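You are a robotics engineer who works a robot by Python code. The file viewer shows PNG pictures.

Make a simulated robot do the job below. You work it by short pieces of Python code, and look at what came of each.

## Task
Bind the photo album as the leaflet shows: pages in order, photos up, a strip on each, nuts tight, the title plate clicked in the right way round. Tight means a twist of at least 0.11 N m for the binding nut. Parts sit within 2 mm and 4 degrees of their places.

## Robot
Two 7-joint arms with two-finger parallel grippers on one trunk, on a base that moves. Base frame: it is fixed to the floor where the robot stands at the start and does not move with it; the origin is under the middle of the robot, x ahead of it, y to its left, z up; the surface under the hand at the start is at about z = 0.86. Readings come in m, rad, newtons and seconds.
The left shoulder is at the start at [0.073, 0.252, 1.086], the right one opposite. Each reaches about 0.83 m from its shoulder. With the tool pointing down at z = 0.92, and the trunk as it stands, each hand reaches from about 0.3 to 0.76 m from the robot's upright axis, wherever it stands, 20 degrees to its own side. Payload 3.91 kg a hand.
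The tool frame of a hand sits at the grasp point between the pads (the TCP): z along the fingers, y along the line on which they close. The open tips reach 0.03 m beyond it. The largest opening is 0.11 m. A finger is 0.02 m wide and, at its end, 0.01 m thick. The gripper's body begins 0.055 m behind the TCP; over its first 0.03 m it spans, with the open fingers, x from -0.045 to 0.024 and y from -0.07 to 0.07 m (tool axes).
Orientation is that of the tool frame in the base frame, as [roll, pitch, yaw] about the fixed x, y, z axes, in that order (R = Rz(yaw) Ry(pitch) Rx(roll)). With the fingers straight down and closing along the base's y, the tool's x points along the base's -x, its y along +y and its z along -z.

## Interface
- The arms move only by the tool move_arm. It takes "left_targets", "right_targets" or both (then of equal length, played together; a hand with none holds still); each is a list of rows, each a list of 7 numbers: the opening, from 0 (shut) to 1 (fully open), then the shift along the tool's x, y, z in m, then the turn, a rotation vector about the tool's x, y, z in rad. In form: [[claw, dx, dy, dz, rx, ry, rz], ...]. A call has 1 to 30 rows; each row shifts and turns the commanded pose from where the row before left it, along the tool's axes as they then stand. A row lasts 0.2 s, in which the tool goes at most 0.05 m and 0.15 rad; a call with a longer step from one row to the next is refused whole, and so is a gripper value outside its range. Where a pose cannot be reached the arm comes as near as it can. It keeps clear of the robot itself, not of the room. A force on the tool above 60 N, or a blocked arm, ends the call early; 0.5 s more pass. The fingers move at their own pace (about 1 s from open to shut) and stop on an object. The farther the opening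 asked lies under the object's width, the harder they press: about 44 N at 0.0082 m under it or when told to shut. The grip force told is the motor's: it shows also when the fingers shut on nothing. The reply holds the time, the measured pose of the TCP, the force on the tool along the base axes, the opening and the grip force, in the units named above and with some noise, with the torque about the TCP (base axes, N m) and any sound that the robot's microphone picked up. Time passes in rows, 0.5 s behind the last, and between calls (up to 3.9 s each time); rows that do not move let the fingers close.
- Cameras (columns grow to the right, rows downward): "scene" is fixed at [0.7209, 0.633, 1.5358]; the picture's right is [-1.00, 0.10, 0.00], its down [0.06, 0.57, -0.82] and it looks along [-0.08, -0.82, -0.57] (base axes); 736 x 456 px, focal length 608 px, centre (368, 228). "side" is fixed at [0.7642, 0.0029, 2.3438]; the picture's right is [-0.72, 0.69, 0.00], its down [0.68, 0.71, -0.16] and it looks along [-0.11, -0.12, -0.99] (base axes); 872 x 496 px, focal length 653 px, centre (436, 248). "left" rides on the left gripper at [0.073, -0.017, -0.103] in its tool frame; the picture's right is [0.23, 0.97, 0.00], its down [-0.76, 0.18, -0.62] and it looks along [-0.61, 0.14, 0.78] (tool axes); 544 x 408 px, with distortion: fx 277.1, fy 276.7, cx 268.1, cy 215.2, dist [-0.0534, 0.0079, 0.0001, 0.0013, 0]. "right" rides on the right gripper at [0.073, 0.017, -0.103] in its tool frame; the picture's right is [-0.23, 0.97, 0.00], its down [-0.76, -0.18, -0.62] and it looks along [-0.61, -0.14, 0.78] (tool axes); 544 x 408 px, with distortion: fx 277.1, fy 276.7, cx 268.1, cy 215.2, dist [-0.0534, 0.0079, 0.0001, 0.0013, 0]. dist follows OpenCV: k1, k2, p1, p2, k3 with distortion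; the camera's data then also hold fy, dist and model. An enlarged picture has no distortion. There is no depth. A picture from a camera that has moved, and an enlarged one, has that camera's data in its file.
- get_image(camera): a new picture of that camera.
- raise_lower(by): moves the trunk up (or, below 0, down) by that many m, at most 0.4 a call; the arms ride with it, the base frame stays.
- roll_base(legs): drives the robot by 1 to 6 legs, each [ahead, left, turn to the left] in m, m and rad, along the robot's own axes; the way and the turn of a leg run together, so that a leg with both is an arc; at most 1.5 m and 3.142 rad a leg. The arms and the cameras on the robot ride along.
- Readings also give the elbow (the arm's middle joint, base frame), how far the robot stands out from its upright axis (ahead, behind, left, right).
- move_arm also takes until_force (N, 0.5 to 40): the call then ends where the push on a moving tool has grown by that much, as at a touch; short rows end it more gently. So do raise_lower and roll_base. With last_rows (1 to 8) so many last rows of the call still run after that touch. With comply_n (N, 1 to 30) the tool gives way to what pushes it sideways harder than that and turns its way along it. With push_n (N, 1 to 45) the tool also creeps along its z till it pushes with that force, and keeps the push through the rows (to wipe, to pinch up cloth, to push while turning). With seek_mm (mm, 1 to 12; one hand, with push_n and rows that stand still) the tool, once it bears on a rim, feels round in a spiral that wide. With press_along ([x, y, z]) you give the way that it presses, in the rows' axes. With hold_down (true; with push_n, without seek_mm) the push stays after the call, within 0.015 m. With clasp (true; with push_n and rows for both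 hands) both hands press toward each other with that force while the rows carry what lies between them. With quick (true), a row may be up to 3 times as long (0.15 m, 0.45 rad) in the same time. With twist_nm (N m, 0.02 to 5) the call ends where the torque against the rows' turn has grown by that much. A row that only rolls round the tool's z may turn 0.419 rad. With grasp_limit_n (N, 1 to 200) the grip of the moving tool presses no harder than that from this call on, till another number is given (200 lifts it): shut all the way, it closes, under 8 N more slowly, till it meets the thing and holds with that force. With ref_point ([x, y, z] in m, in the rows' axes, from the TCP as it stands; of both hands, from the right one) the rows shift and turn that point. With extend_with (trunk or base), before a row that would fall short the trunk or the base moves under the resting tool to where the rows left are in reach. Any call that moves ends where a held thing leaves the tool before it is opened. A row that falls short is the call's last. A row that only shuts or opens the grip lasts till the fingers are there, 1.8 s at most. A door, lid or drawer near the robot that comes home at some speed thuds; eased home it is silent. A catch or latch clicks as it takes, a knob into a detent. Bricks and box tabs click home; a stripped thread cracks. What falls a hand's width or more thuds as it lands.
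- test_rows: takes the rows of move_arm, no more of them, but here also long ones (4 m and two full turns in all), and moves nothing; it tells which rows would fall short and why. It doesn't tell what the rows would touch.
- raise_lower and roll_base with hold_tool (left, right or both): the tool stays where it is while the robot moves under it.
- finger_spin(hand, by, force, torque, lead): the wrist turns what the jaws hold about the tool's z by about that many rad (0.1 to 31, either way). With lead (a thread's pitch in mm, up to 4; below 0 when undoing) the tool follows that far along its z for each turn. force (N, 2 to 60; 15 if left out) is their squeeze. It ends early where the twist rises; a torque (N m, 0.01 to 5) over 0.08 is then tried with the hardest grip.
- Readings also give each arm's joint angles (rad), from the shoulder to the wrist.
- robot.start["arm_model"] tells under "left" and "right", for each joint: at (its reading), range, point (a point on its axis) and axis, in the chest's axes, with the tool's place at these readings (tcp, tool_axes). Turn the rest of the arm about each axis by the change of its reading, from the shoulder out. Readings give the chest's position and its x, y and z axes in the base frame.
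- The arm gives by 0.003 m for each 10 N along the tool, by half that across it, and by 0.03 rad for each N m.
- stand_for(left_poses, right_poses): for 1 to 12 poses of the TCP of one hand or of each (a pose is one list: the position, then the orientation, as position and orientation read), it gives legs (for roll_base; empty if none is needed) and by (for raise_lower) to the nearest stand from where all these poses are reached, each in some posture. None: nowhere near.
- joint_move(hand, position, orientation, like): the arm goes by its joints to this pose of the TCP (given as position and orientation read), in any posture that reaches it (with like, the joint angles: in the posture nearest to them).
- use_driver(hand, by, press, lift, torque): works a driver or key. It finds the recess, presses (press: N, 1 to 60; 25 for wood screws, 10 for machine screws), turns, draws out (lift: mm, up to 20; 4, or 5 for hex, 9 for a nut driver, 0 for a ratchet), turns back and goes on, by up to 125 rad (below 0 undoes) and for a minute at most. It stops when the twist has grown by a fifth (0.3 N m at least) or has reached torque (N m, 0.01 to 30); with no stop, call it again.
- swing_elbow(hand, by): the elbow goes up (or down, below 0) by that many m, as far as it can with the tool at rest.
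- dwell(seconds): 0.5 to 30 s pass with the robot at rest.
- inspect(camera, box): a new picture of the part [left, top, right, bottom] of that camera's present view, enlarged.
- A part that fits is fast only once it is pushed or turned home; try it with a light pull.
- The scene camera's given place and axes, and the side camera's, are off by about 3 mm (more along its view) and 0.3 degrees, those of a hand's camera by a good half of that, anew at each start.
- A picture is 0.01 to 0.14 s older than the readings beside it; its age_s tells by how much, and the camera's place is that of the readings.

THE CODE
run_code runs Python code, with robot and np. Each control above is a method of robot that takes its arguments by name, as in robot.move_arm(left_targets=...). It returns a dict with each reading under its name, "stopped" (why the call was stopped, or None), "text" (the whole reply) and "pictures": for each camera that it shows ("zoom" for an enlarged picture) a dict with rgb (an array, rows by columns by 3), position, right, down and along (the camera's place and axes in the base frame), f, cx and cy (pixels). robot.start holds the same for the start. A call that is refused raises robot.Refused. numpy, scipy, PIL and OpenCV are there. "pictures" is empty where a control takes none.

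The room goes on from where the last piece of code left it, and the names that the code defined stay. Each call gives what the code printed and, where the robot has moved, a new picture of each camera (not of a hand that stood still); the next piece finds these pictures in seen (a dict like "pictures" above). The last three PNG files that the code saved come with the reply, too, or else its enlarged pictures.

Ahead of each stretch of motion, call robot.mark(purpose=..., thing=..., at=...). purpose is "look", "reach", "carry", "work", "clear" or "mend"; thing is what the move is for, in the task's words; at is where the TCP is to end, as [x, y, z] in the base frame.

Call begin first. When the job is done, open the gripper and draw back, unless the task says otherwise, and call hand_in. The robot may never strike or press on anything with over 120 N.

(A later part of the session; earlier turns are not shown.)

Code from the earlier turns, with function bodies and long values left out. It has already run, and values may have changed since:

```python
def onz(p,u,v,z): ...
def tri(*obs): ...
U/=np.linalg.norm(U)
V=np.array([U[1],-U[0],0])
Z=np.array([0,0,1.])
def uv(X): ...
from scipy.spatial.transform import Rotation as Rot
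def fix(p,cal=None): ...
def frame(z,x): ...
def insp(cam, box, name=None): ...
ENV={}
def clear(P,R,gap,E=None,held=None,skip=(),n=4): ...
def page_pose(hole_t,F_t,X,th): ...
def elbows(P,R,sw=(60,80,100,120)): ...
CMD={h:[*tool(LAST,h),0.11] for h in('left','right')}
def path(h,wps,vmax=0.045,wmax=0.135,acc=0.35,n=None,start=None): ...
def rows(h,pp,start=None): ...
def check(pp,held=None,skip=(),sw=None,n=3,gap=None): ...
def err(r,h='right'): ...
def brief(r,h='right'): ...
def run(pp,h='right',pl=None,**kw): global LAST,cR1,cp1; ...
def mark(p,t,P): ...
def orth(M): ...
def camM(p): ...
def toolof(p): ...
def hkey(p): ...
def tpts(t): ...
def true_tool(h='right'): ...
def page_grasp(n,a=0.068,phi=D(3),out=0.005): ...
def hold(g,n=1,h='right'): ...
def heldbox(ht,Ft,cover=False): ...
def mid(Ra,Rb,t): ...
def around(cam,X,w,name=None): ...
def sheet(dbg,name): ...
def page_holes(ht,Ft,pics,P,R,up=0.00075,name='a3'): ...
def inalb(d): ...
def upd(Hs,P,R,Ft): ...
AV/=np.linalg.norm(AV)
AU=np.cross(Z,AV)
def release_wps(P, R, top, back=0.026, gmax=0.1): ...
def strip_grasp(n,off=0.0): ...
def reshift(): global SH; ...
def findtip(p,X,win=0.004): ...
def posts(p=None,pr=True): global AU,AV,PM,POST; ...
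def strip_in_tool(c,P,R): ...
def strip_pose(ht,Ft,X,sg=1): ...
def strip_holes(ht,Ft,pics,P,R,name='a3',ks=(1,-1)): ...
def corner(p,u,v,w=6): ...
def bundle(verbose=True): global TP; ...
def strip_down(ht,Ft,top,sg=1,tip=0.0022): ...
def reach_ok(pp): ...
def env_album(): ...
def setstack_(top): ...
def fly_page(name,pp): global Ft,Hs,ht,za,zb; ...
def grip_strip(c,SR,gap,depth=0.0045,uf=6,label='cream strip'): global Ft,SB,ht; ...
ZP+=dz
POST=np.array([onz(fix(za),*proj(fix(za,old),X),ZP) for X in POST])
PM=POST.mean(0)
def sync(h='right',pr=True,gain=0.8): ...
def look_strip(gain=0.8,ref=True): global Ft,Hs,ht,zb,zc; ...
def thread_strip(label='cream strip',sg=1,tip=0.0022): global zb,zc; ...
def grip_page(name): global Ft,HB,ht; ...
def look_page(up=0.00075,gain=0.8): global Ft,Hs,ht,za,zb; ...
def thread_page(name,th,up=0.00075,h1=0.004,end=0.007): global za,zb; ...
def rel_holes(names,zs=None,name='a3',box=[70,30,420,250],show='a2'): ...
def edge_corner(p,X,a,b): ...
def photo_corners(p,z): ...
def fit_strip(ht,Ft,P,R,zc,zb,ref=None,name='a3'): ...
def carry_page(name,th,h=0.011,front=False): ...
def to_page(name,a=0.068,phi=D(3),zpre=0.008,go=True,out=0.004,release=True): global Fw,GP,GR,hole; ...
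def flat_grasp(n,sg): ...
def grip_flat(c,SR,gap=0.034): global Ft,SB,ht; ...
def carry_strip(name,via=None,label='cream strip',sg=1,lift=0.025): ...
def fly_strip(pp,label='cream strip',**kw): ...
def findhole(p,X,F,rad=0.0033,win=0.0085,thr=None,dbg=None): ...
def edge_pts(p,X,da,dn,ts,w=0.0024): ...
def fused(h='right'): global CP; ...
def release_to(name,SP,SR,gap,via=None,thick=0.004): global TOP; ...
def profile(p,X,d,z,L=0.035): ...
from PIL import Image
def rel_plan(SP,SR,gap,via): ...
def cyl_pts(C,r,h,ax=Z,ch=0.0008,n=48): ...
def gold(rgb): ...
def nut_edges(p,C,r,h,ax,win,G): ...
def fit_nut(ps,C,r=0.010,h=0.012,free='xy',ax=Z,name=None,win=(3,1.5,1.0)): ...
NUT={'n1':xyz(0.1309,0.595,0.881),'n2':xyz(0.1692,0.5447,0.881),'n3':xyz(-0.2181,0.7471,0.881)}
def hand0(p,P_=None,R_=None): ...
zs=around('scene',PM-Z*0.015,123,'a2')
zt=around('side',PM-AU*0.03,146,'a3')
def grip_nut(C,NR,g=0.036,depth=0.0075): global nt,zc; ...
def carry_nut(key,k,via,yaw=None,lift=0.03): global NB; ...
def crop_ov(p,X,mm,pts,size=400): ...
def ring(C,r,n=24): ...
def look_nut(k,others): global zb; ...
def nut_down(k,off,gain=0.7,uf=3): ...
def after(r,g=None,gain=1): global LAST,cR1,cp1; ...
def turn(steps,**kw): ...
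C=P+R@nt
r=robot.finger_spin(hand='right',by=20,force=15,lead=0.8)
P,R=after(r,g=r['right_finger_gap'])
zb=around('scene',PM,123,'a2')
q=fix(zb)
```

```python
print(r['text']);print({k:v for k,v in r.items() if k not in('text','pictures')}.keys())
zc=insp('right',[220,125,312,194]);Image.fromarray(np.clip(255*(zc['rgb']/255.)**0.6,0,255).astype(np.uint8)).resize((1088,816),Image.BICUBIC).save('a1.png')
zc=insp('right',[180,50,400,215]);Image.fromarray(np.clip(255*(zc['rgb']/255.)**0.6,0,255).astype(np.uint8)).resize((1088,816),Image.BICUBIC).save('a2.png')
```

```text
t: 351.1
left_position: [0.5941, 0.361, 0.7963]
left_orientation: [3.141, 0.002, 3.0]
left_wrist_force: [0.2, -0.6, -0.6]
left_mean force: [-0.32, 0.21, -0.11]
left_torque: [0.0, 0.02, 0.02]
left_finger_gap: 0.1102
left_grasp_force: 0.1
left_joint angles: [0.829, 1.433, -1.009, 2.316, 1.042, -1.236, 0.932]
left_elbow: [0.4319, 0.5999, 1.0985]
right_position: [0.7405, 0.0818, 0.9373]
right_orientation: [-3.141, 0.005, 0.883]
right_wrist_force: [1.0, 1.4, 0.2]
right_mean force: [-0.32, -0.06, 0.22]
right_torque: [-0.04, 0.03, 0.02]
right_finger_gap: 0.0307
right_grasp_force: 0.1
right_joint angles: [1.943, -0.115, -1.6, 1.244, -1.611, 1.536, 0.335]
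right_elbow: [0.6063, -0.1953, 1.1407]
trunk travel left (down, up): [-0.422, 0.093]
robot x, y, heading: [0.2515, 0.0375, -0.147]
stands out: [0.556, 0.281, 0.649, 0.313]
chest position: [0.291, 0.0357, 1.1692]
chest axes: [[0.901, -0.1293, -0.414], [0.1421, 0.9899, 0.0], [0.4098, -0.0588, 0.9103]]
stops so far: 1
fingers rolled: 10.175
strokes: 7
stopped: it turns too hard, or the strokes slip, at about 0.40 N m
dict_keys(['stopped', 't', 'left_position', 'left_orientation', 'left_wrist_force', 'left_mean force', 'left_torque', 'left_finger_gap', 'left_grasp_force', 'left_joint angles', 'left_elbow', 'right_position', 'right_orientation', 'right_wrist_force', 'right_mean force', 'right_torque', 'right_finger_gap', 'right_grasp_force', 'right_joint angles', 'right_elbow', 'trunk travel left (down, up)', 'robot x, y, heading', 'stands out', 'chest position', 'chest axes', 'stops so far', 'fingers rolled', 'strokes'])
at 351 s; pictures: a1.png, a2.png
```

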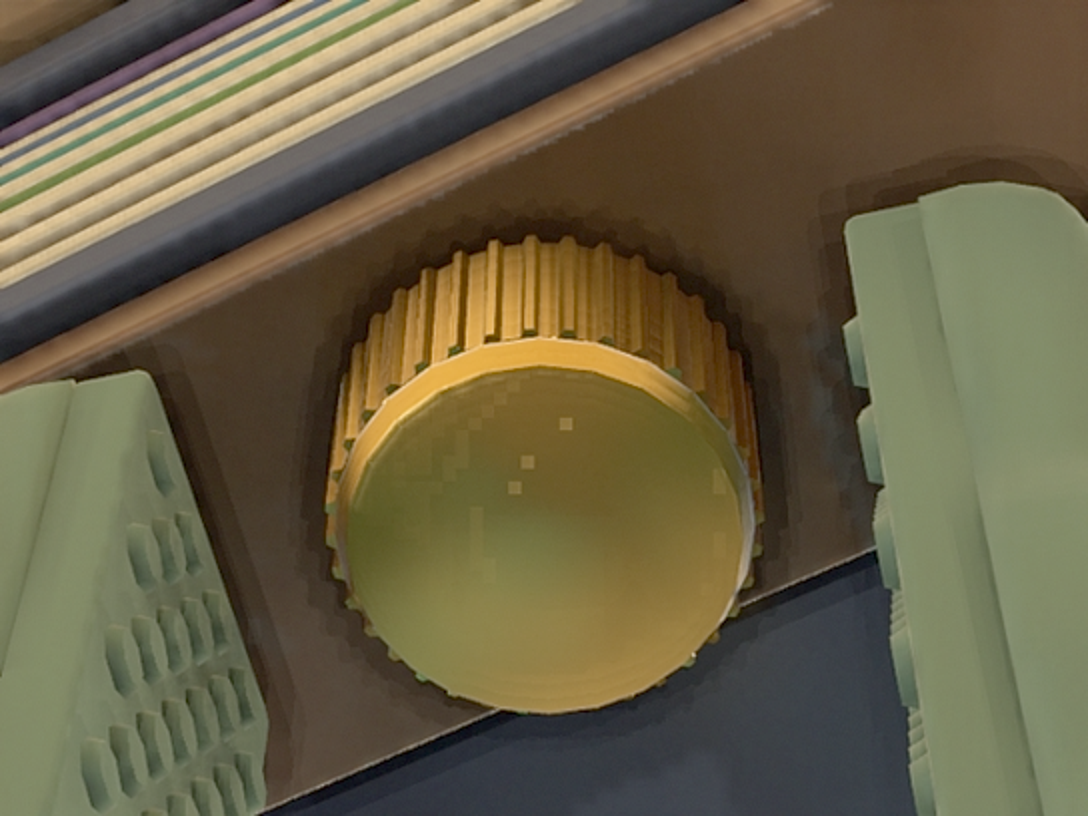

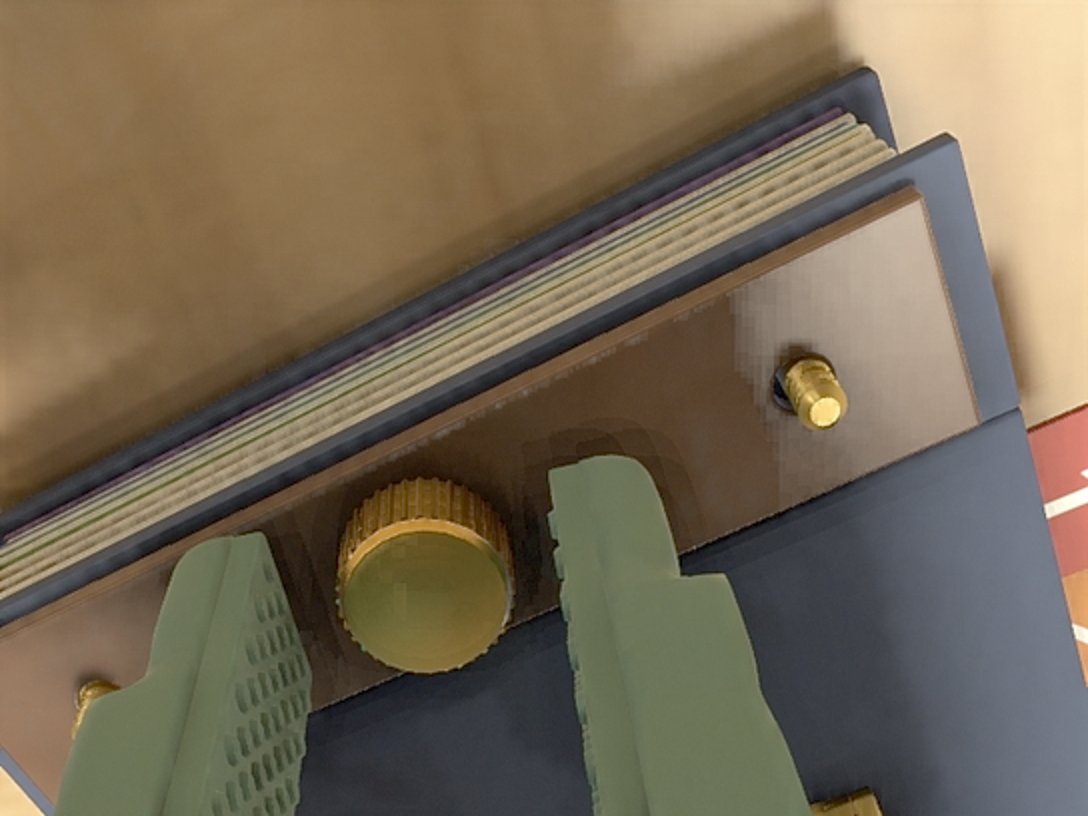

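```python
mark('work','binding nut',P)
r=robot.move_arm(right_targets=[[0,0,0,0,0,0,0]],grasp_limit_n=15);P,R=after(r,g=0.0)
r=turn([0.008]*25,twist_nm=0.17)
P2,R2=CMD['right'][:2];print('turned',Rot.from_matrix(R.T@R2).as_rotvec(),r['right_torque'])
zb=around('scene',PM,123,'a2')
```

```text
t 352.7 uvz [0.4839 0.5665 0.9373] err mm [ 0.1 -0.5 -1.5] rot [ 0.0005  0.0002 -0.0012] F [-1.0, -0.6, -0.5] T [0.05, -0.01, -0.02] gap 0.0189 13.2 
   q [1.943, -0.115, -1.6, 1.244, -1.611, 1.536, 0.335] elbow [0.179 0.611 1.141] chest z 1.1692 stopped None
   >> right joints allow a turn about the tool's z of: [2.618, -3.316]
   >> stops so far: 1
t 358.7 uvz [0.4836 0.5665 0.9374] err mm [-0.2 -0.5 -1.4] rot [-0.004   0.0014 -0.2002] F [2.2, -0.1, -0.2] T [-0.01, -0.06, 0.06] gap 0.019 14.1 
   q [1.941, -0.112, -1.599, 1.251, -1.618, 1.534, 0.539] elbow [0.178 0.611 1.143] chest z 1.1692 stopped None
   >> right joints allow a turn about the tool's z of: [2.443, -3.491]
   >> stops so far: 1
turned [-0.0015  0.002   0.1998] [-0.01, -0.06, 0.06]
at 359 s; pictures: scene, right, side, a2.png
```

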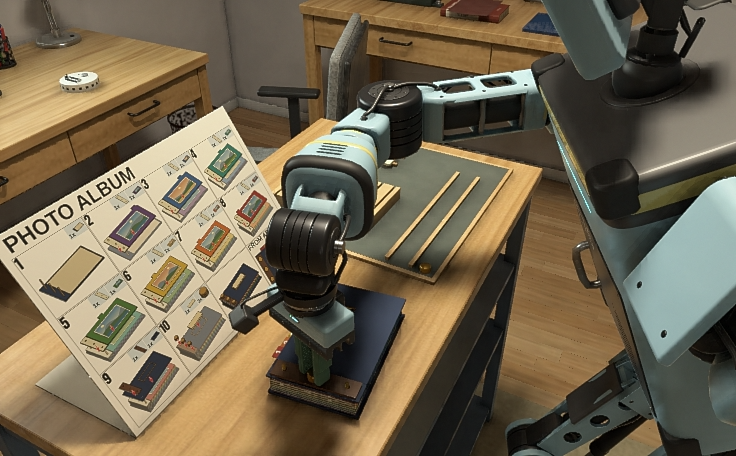

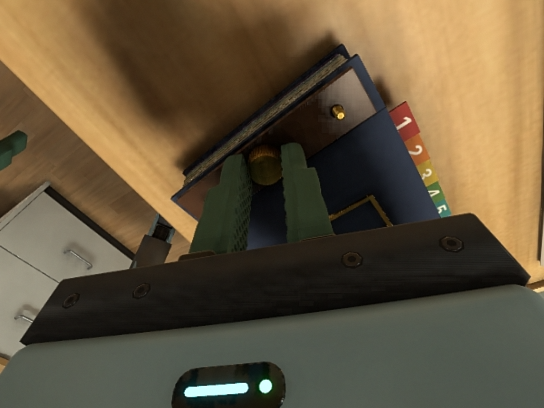

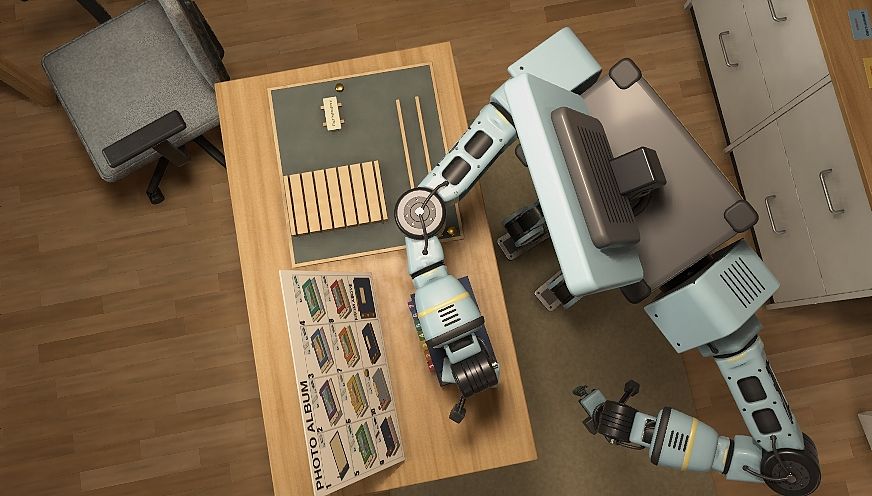

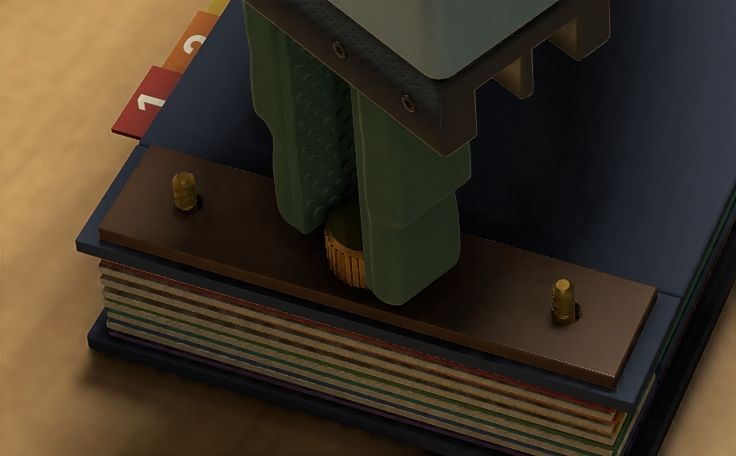

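```python
def nutpic():
    z=insp('right',[220,125,312,194]);return np.clip(255*(z['rgb']/255.)**0.6,0,255).astype(np.uint8)
r=robot.move_arm(right_targets=[[0,0,0,0,0,0,0]],grasp_limit_n=200);P,R=after(r,g=0.0);i0=nutpic()
r=turn([0.025]*20,twist_nm=0.10)
P2,R2=CMD['right'][:2];print('turned',Rot.from_matrix(R.T@R2).as_rotvec(),r['right_torque'])
Image.fromarray(np.hstack([i0,nutpic()])).save('a1.png')
zb=around('scene',PM,123,'a2')
```

```text
t 359.1 uvz [0.4838 0.5665 0.9373] err mm [-0.1  0.2 -1.3] rot [ 0.0048 -0.0028  0.0006] F [0.0, -0.3, 3.0] T [-0.07, -0.14, 0.02] gap 0.0186 44.1 
   q [1.941, -0.115, -1.599, 1.243, -1.613, 1.538, 0.532] elbow [0.18  0.612 1.142] chest z 1.1692 stopped None
   >> right joints allow a turn about the tool's z of: [2.443, -3.491]
   >> stops so far: 1
t 359.9 uvz [0.4837 0.5666 0.9373] err mm [-0.1 -0.5 -0.8] rot [-0.0019 -0.0012 -0.0125] F [0.1, -0.8, 0.1] T [-0.01, 0.03, -0.17] gap 0.0186 44.7 
   q [1.941, -0.115, -1.599, 1.244, -1.614, 1.538, 0.546] elbow [0.18  0.612 1.142] chest z 1.1692 stopped stopped in row 2 (right hand): the torque grew by the amount asked; the commanded pose is now the measured one
   >> right joints allow a turn about the tool's z of: [2.443, -3.491]
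   >> stops so far: 1
   >> stopped in row 2 (right hand): the torque grew by the amount asked; the commanded pose is now the measured one
turned [-0.0026 -0.0002  0.0131] [-0.01, 0.03, -0.17]
at 360 s; pictures: scene, side, a1.png, a2.png
```

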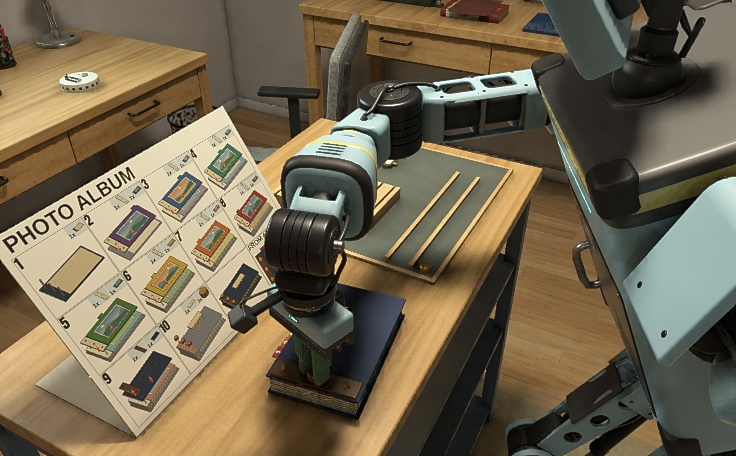

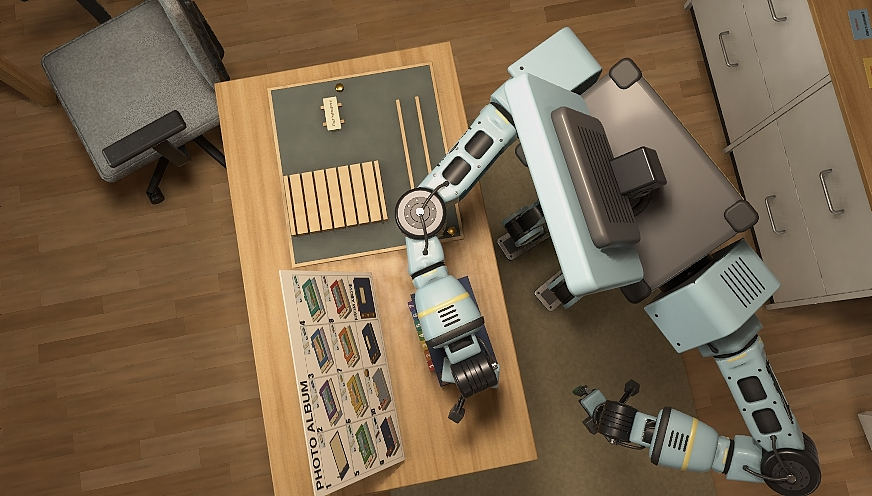

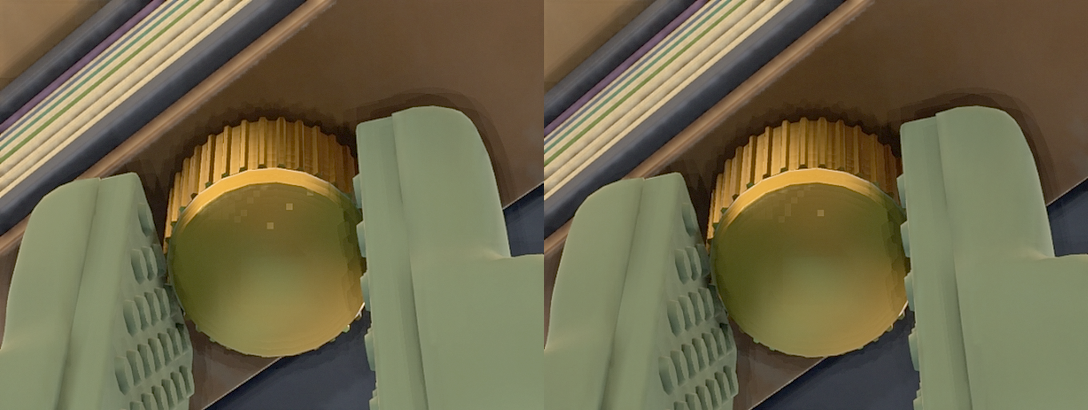

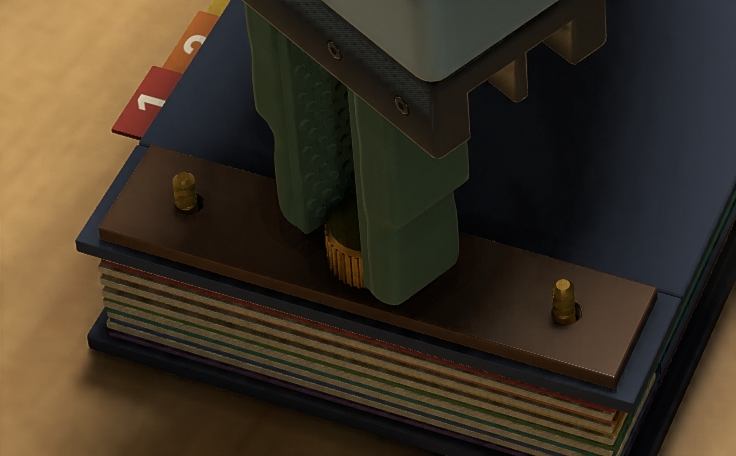

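```python
R0=CMD['right'][1]
r=turn([0.01,0.01]);print('turned',Rot.from_matrix(R0.T@CMD['right'][1]).as_rotvec(),r['right_torque'])
Image.fromarray(np.hstack([i0,nutpic()])).save('a1.png')
```

```text
t 360.5 uvz [0.4837 0.5665 0.9374] err mm [ 0.1 -0.3 -1.1] rot [ 0.0018  0.0002 -0.0064] F [-0.1, 0.4, -0.3] T [0.02, 0.0, 0.19] gap 0.0186 43.9 
   q [1.941, -0.115, -1.599, 1.244, -1.614, 1.538, 0.553] elbow [0.18  0.612 1.142] chest z 1.1692 stopped None
   >> right joints allow a turn about the tool's z of: [2.443, -3.491]
   >> stops so far: 1
turned [0.0009 0.0008 0.0048] [0.02, 0.0, 0.19]
at 361 s; pictures: scene, side, a1.png
```

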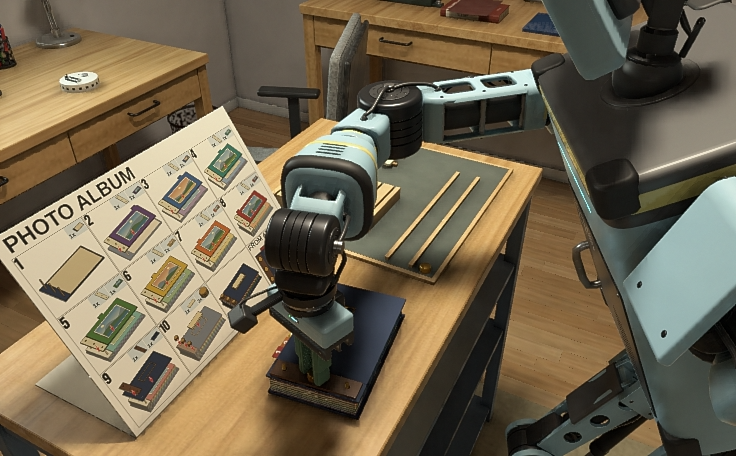

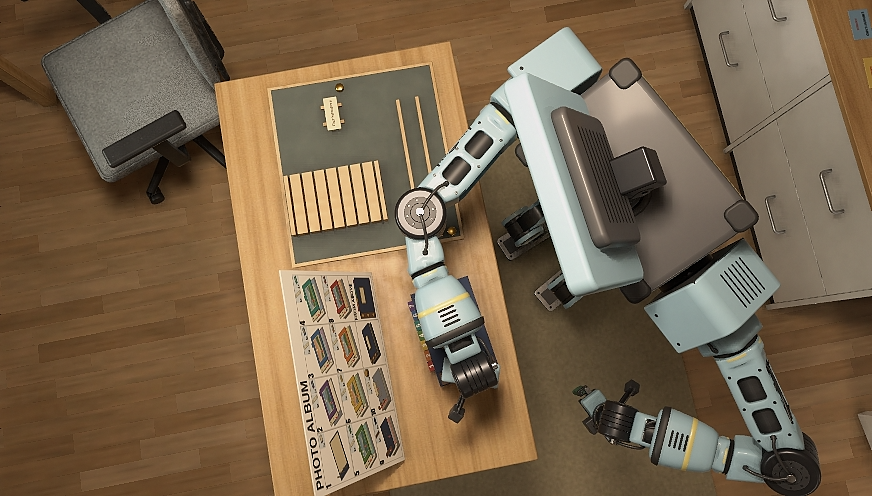

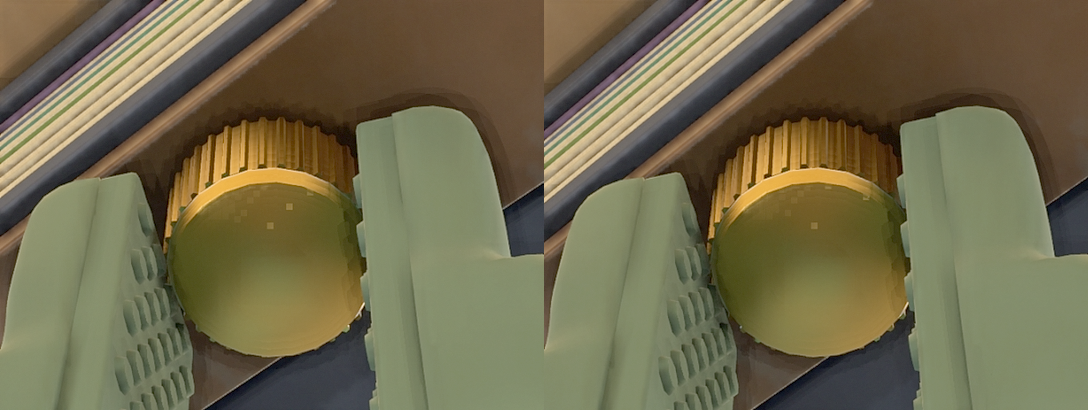

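```python
TOP=0.9023
def to_nut(key,NR,via,g=0.036):
    global zc
    env_album();P,R=CMD['right'][:2];NP=NUT[key]+Z*0.04
    wps=[(P+Z*0.022,R,g)]+[(p,mid(R,NR,t),g) for p,t in via]+[(NP+Z*0.012+U*0.002,NR,g),(NP,NR,g)]
    pp=hold(g,1)+path('right',wps,vmax=0.047,wmax=0.145,start=(P,R,g));check(pp[1:],sw=105,n=8)
    if not reach_ok(pp):return None
    mark('clear','binding nut',NP);r=run(pp);P,R=sync()
    zc=insp('right',[190,80,350,200])
    x=fit_nut([hand0(zc)],NUT[key],h=0.0115,free='xy',name='a1');print('in tool',np.round(R.T@(x[:3]-P)*1000,1));return x[:3]
c=POST[1].copy();c[2]=0.9083;ENV['nutm']=(c,np.stack([AU,AV,Z],1),np.array([.01,.01,.006]))
P,R=CMD['right'][:2];NR=frame(-Z,V)
C=to_nut('n2',NR,[(P+Z*0.036-U*0.06,0.25),(NUT['n2']+Z*0.07+U*0.05,0.95)])
zs=around('scene',PM-Z*0.015,123,'a2');zt=around('side',PM-AU*0.03,146,'a3')
```

```text
13 rows [(10.2, ('f1', 'nutm'), 0), (10.8, ('f2', 'nutm'), 0), (12.2, ('f1', 'posts'), 0), (12.3, ('f2', 'posts'), 0), (12.7, ('f1', 'nut2'), 12), (12.9, ('f2', 'nut2'), 12), (17.6, ('f1', 'rails'), 12), (19.8, ('f2', 'rails'), 12)]
  reach 0.281 0.556 every row is in reach
t 364.0 uvz [0.1703 0.5404 0.9214] err mm [ 1.1 -4.3  0.4] rot [ 0.     -0.0006 -0.0111] F [-0.7, -0.6, -0.2] T [-0.02, -0.01, -0.02] gap 0.0356 0.0 
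   q [1.881, 0.798, -1.635, 2.44, -1.738, 1.539, 2.112] elbow [-0.11   0.67   1.128] chest z 1.1664 stopped None
   >> right joints allow a turn about the tool's z of: [0.873, -5.061]
   >> stops so far: 1
   est-cmd mm [ 0.6 -4.   2. ] [ 0.0009 -0.0007 -0.0105]
  nut [0.1686 0.5457 0.881 ] r,h [10.  11.5] n [60] med 0.095
in tool [ 4.3  1.  41.6]
at 364 s; pictures: scene, right, side, a1.png, a2.png, a3.png
```

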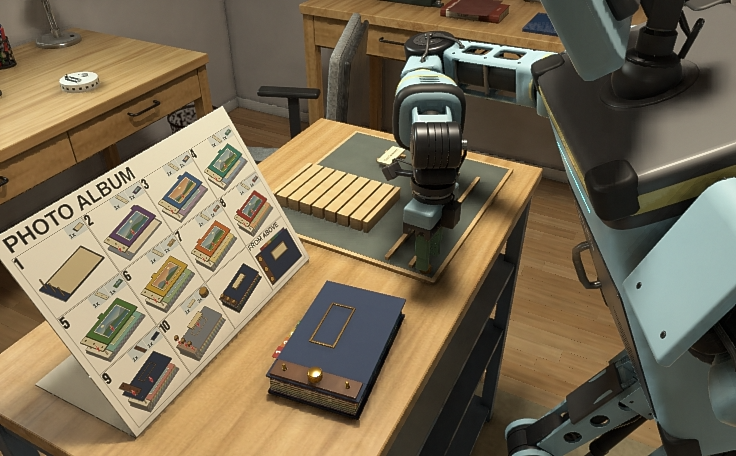

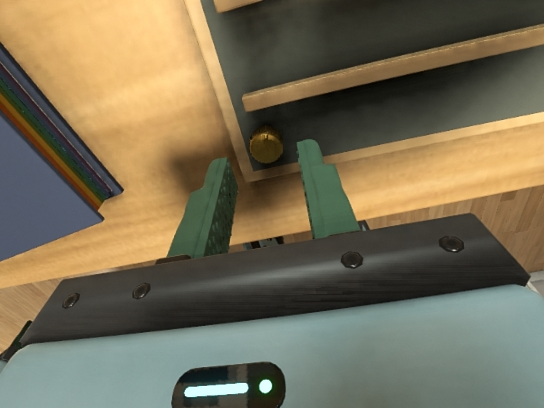

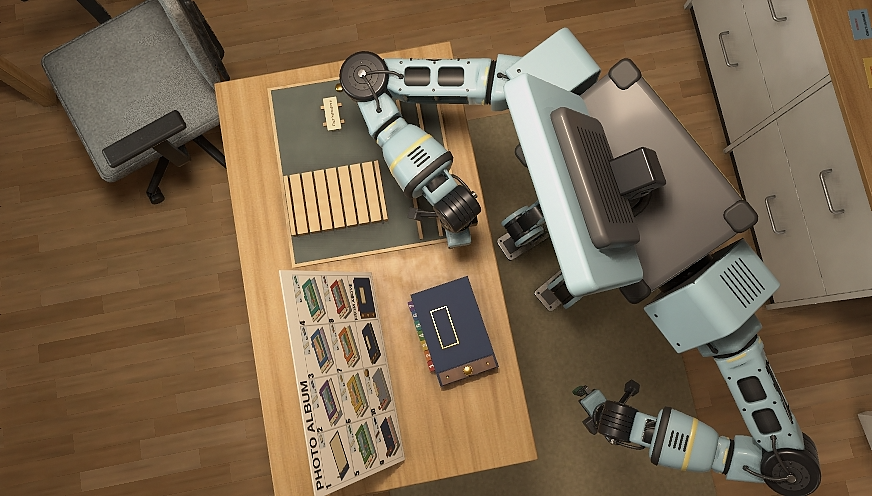

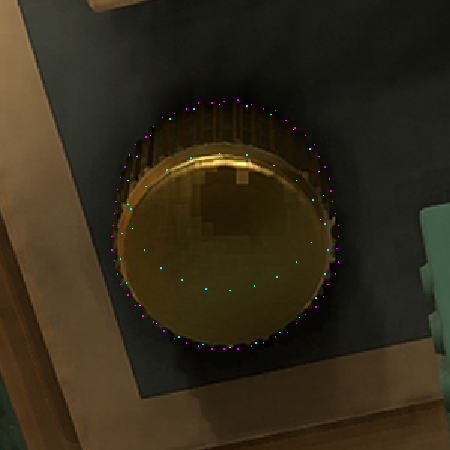

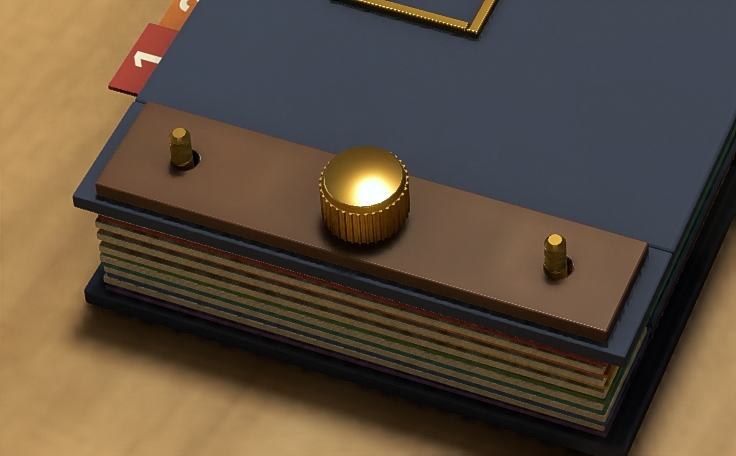

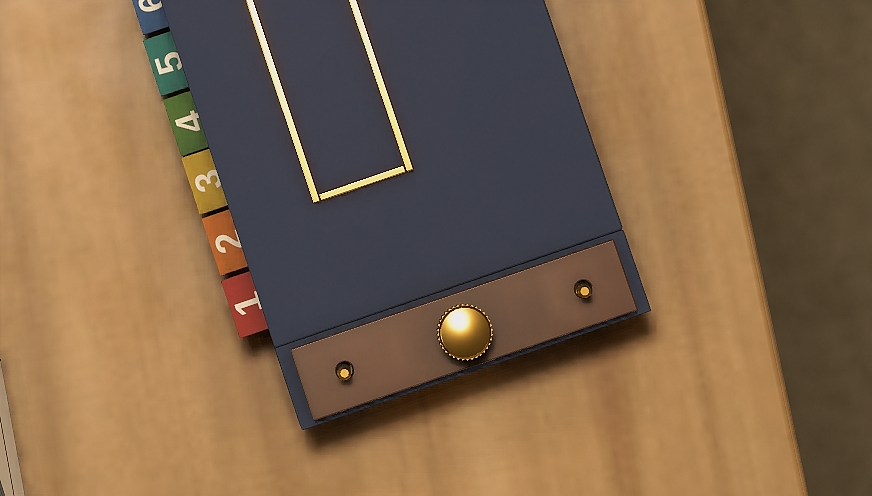

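```python
def posts2(ks):
    global POST,PM,AU,AV
    p=around('side',PM,146);Y={}
    for k in ks:
        f=findtip(p,POST[k]);Y[k]=onz(fix(p),f[0],f[1],ZP);print('  post',k,'moved',inalb(Y[k]-POST[k]),'d',round(f[2],1))
    if len(ks)==2:
        POST=np.array([Y[0],(Y[0]+Y[2])/2,Y[2]]);AV=POST[0]-POST[2];AV[2]=0;AV/=np.linalg.norm(AV);AU=np.cross(Z,AV);PM=POST.mean(0)
    else: POST=POST+(Y[ks[0]]-POST[ks[0]]);PM=POST.mean(0)
    print('  PM',uv(PM))
posts2([0,2])
ok=grip_nut(C,NR);print(ok)
```

```text
post 0 moved [ 0.88 -0.47  0.  ] d 3.1
  post 2 moved [ 0.8  -0.42  0.  ] d 3.0
  PM [0.4835 0.5665 0.9114]
t 365.4 uvz [0.1684 0.5427 0.9015] err mm [-0.2 -3.  -2. ] rot [ 0.001  -0.0036 -0.0031] F [-0.5, -0.2, 0.3] T [0.03, 0.01, -0.01] gap 0.0356 0.1 
   q [1.836, 0.806, -1.669, 2.419, -1.805, 1.518, 2.08] elbow [-0.114  0.665  1.117] chest z 1.1664 stopped None
   >> right joints allow a turn about the tool's z of: [0.873, -5.061]
   >> stops so far: 1
   est-cmd mm [-0.8 -1.9 -0.4] [ 0.0002 -0.0034 -0.0019]
t 366.0 uvz [0.1684 0.5426 0.9015] err mm [ 0.4 -1.6 -1.7] rot [ 0.0008 -0.0008 -0.0016] F [1.6, 0.5, -0.5] T [0.0, 0.0, -0.02] gap 0.0182 44.2 
   q [1.836, 0.806, -1.667, 2.421, -1.805, 1.518, 2.08] elbow [-0.114  0.665  1.117] chest z 1.1664 stopped None
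   >> right joints allow a turn about the tool's z of: [0.873, -5.061]
   >> stops so far: 1
   est-cmd mm [-0.1 -0.5 -0. ] [ 0.0001 -0.0007 -0.0004]
  nut [0.1679 0.544  0.881 ] r,h [10. 11.] n [42] med 0.069
in tool [ 0.2 -0.1 22.1] axis [-0.0003  0.0033 -1.    ]
True
at 366 s; pictures: scene, right, side, a1.png
```

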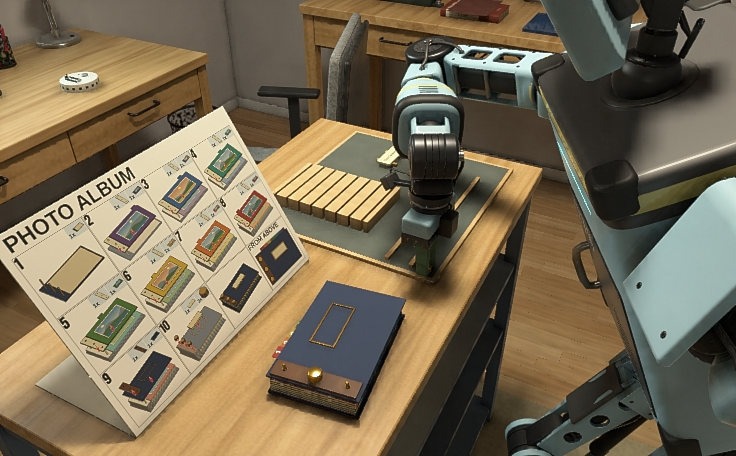

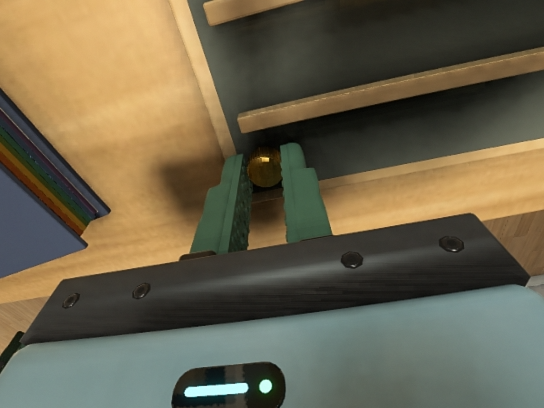

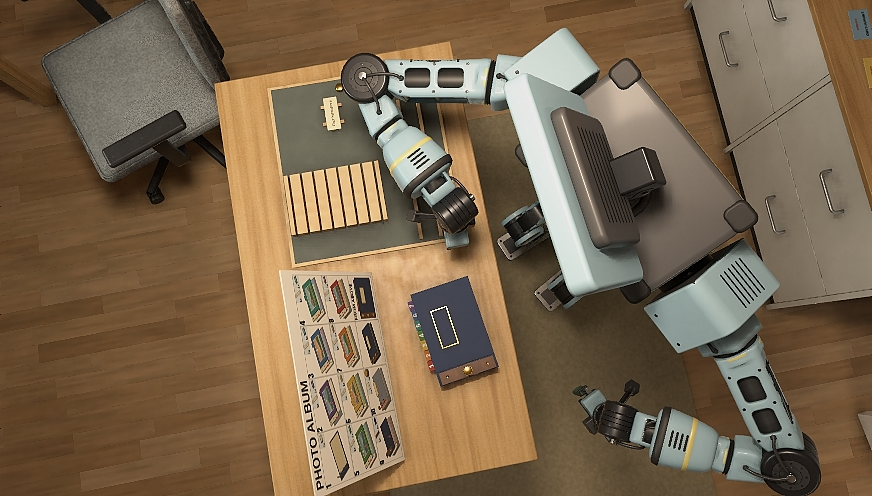

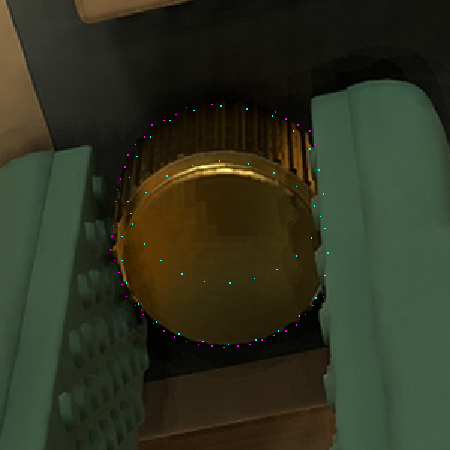

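```python
P,R=CMD['right'][:2]
pp=carry_nut('nut2',2,[(P+Z*0.062+U*0.07,0.3)])
if pp:
    mark('carry','binding nut',pp[-1][0]);r=run(pp);P,R=sync()
    print('nut bottom vs post',inalb(P+R@(nt+[0,0,0.011])-POST[2]))
    look_nut(2,[0])
    zc=insp('right',[130,60,410,270],'a3')
```

```text
15 rows [(5.0, ('held', 'posts'), 14), (8.1, ('f1', 'posts'), 14), (11.0, ('f2', 'posts'), 14), (14.1, ('held', 'album'), 14), (17.2, ('f1', 'album'), 14), (17.2, ('f1', 'nutm'), 14), (36.1, ('held', 'rails'), 0), (36.3, ('f2', 'album'), 4)]
  reach 0.281 0.532 every row is in reach
t 369.7 uvz [0.4778 0.5209 0.9495] err mm [ 1.5 -0.3 -0. ] rot [ 0.0015  0.0058 -0.0003] F [-0.4, -0.2, -0.6] T [-0.02, 0.0, 0.0] gap 0.0182 43.9 
   q [1.95, -0.119, -1.585, 1.388, -1.616, 1.55, 0.241] elbow [0.179 0.609 1.144] chest z 1.1696 stopped None
   >> right joints allow a turn about the tool's z of: [2.793, -3.142]
   >> stops so far: 1
   est-cmd mm [1.6 0.7 1.1] [ 0.0005  0.0043 -0.0003]
nut bottom vs post [1.29 0.72 5.88]
at 370 s; pictures: scene, right, side, a1.png, a2.png, a3.png
```

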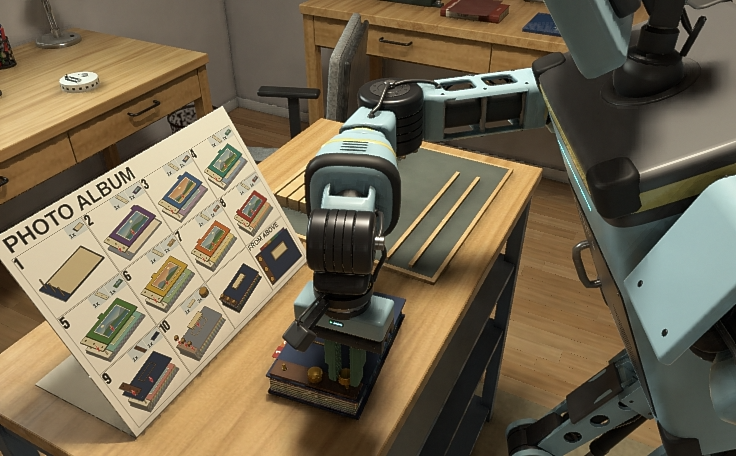

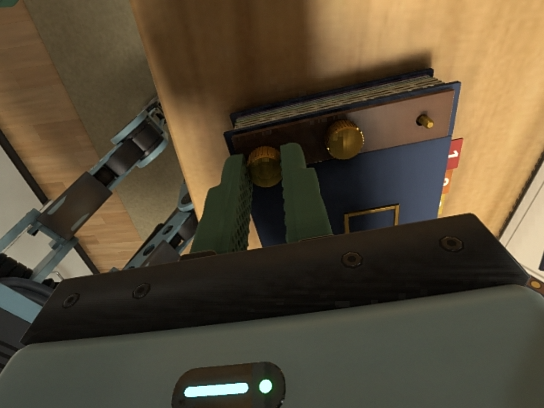

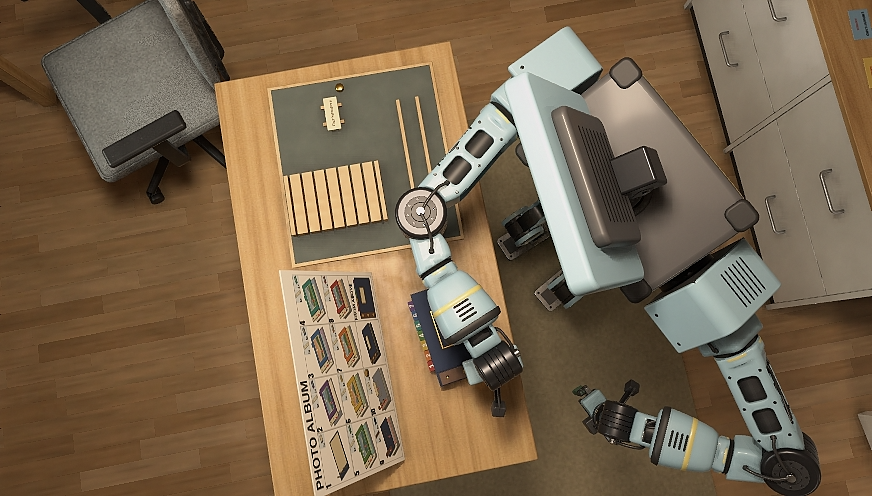

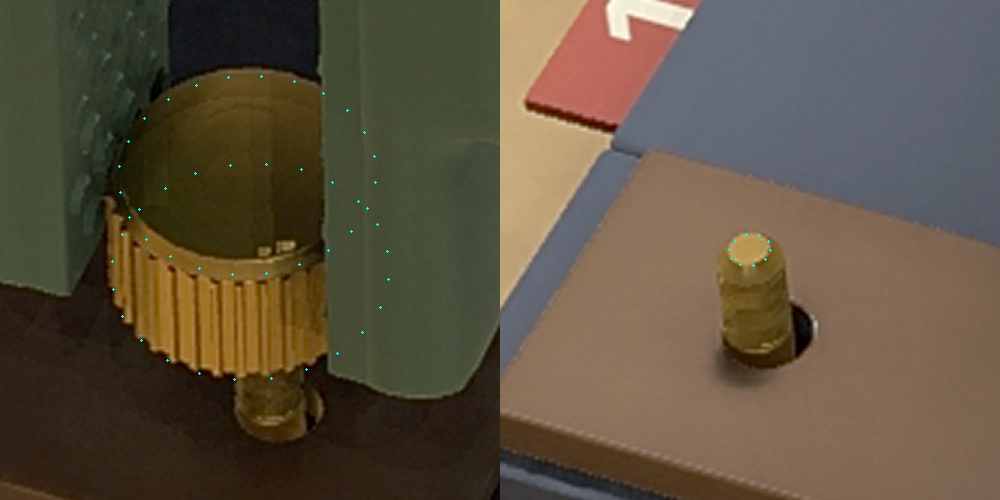

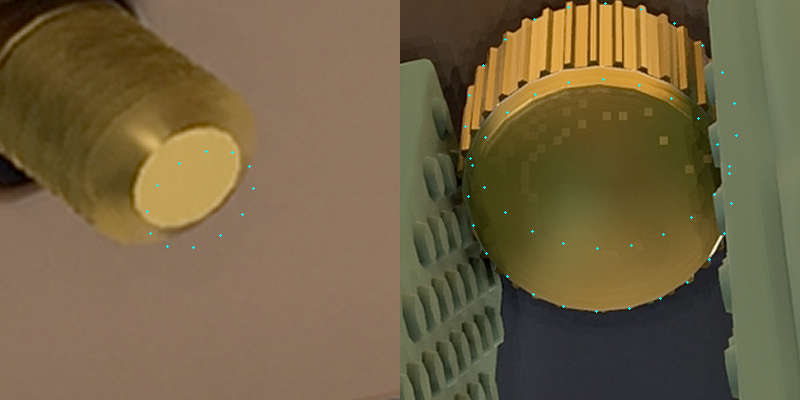

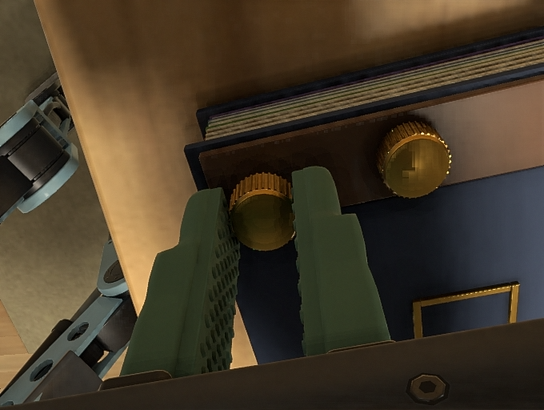

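```python
r=nut_down(2,(1.15,0.8),gain=0.9)
look_nut(2,[0])
```

```text
t 371.4 uvz [0.4757 0.5212 0.9382] err mm [-0.8  0.1 -0.3] rot [-0.002   0.0043 -0.0021] F [-0.4, -0.2, 0.6] T [-0.05, 0.02, 0.0] gap 0.0182 43.6 
   q [1.932, -0.117, -1.6, 1.389, -1.63, 1.534, 0.244] elbow [0.177 0.613 1.14 ] chest z 1.1696 stopped stopped in row 5 (right hand): the force on the tool changed by as much as was asked; the commanded pose now lies on the row's line, as far along as the tool got
   >> right joints allow a turn about the tool's z of: [2.793, -3.142]
   >> stops so far: 1
   >> stopped in row 5 (right hand): the force on the tool changed by as much as was asked; the commanded pose now lies on the row's line, as far along as the tool got
   est-cmd mm [-0.3  0.4  0.5] [-0.0018  0.0035 -0.0023]
nut bottom vs post [ 0.05  0.41 -5.55]
at 371 s; pictures: scene, right, side, a1.png, a2.png
```

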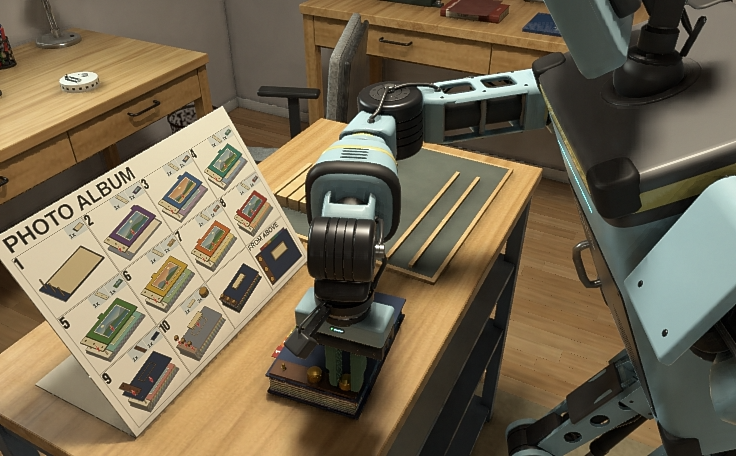

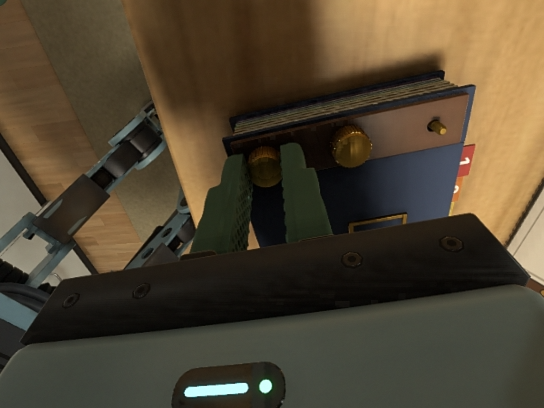

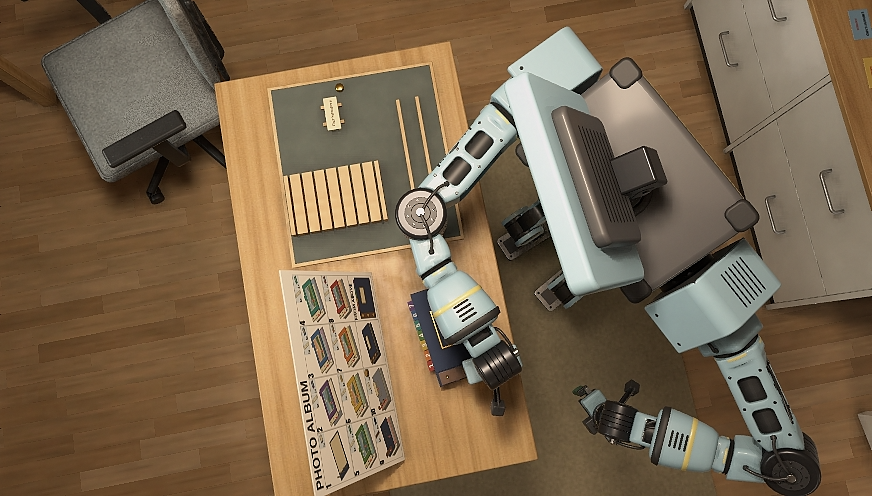

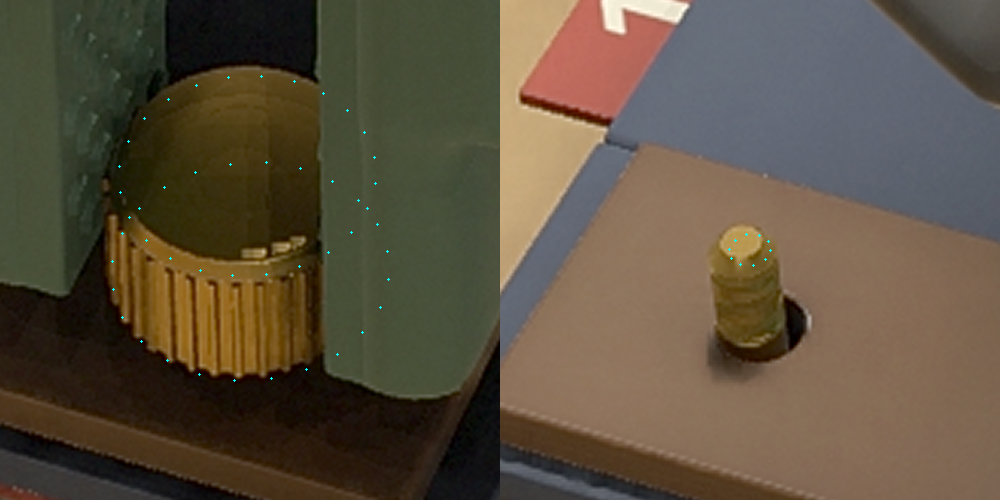

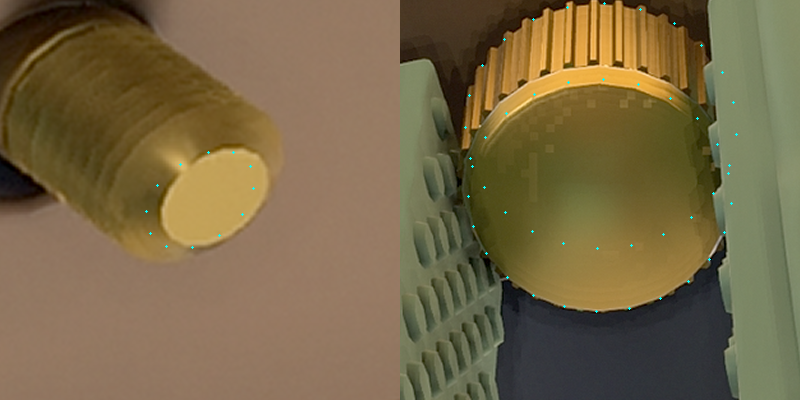

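```python
P,R=CMD['right'][:2]
mark('work','binding nut',P-Z*0.0032)
r=turn([0,0.2,0.35,0.4,0.4,0.4,0.35,0.3,0.15],push_n=4,twist_nm=0.1)
P,R=CMD['right'][:2];print('nut bottom vs post',inalb(P+R@(nt+[0,0,0.011])-POST[2]))
if not r['stopped']:
    r=robot.finger_spin(hand='right',by=28,force=15,lead=0.8,torque=0.22)
    P,R=after(r,g=r['right_finger_gap'])
zb=around('scene',PM,123,'a2');zc=insp('right',[130,60,410,270],'a3')
```

```text
t 373.9 uvz [0.4762 0.521  0.9379] err mm [-0.1 -0.5 -1.1] rot [ 0.0018  0.0033 -2.5478] F [-0.4, 2.8, 4.0] T [-0.04, 0.03, 0.03] gap 0.0182 44.1 
   q [1.88, -0.12, -1.539, 1.382, -1.693, 1.593, 2.78] elbow [0.181 0.607 1.124] chest z 1.1697 stopped None
   >> right joints allow a turn about the tool's z of: [0.175, -5.76]
   >> stops so far: 1
nut bottom vs post [-0.6   0.98 -5.53]
t 436.6 uvz [0.476  0.5231 0.9356] err mm [-0.2  1.2 -3.4] rot [ 0.0103 -0.0018  0.1535] F [0.0, 0.5, -0.5] T [0.0, 0.02, -0.01] gap 0.0299 0.0 
   q [1.854, -0.124, -1.517, 1.368, -1.714, 1.616, 2.615] elbow [0.184 0.608 1.118] chest z 1.1696 stopped None
   >> stops so far: 1
   >> fingers rolled: 18.675
   >> strokes: 7
at 437 s; pictures: scene, right, side, a2.png, a3.png
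```

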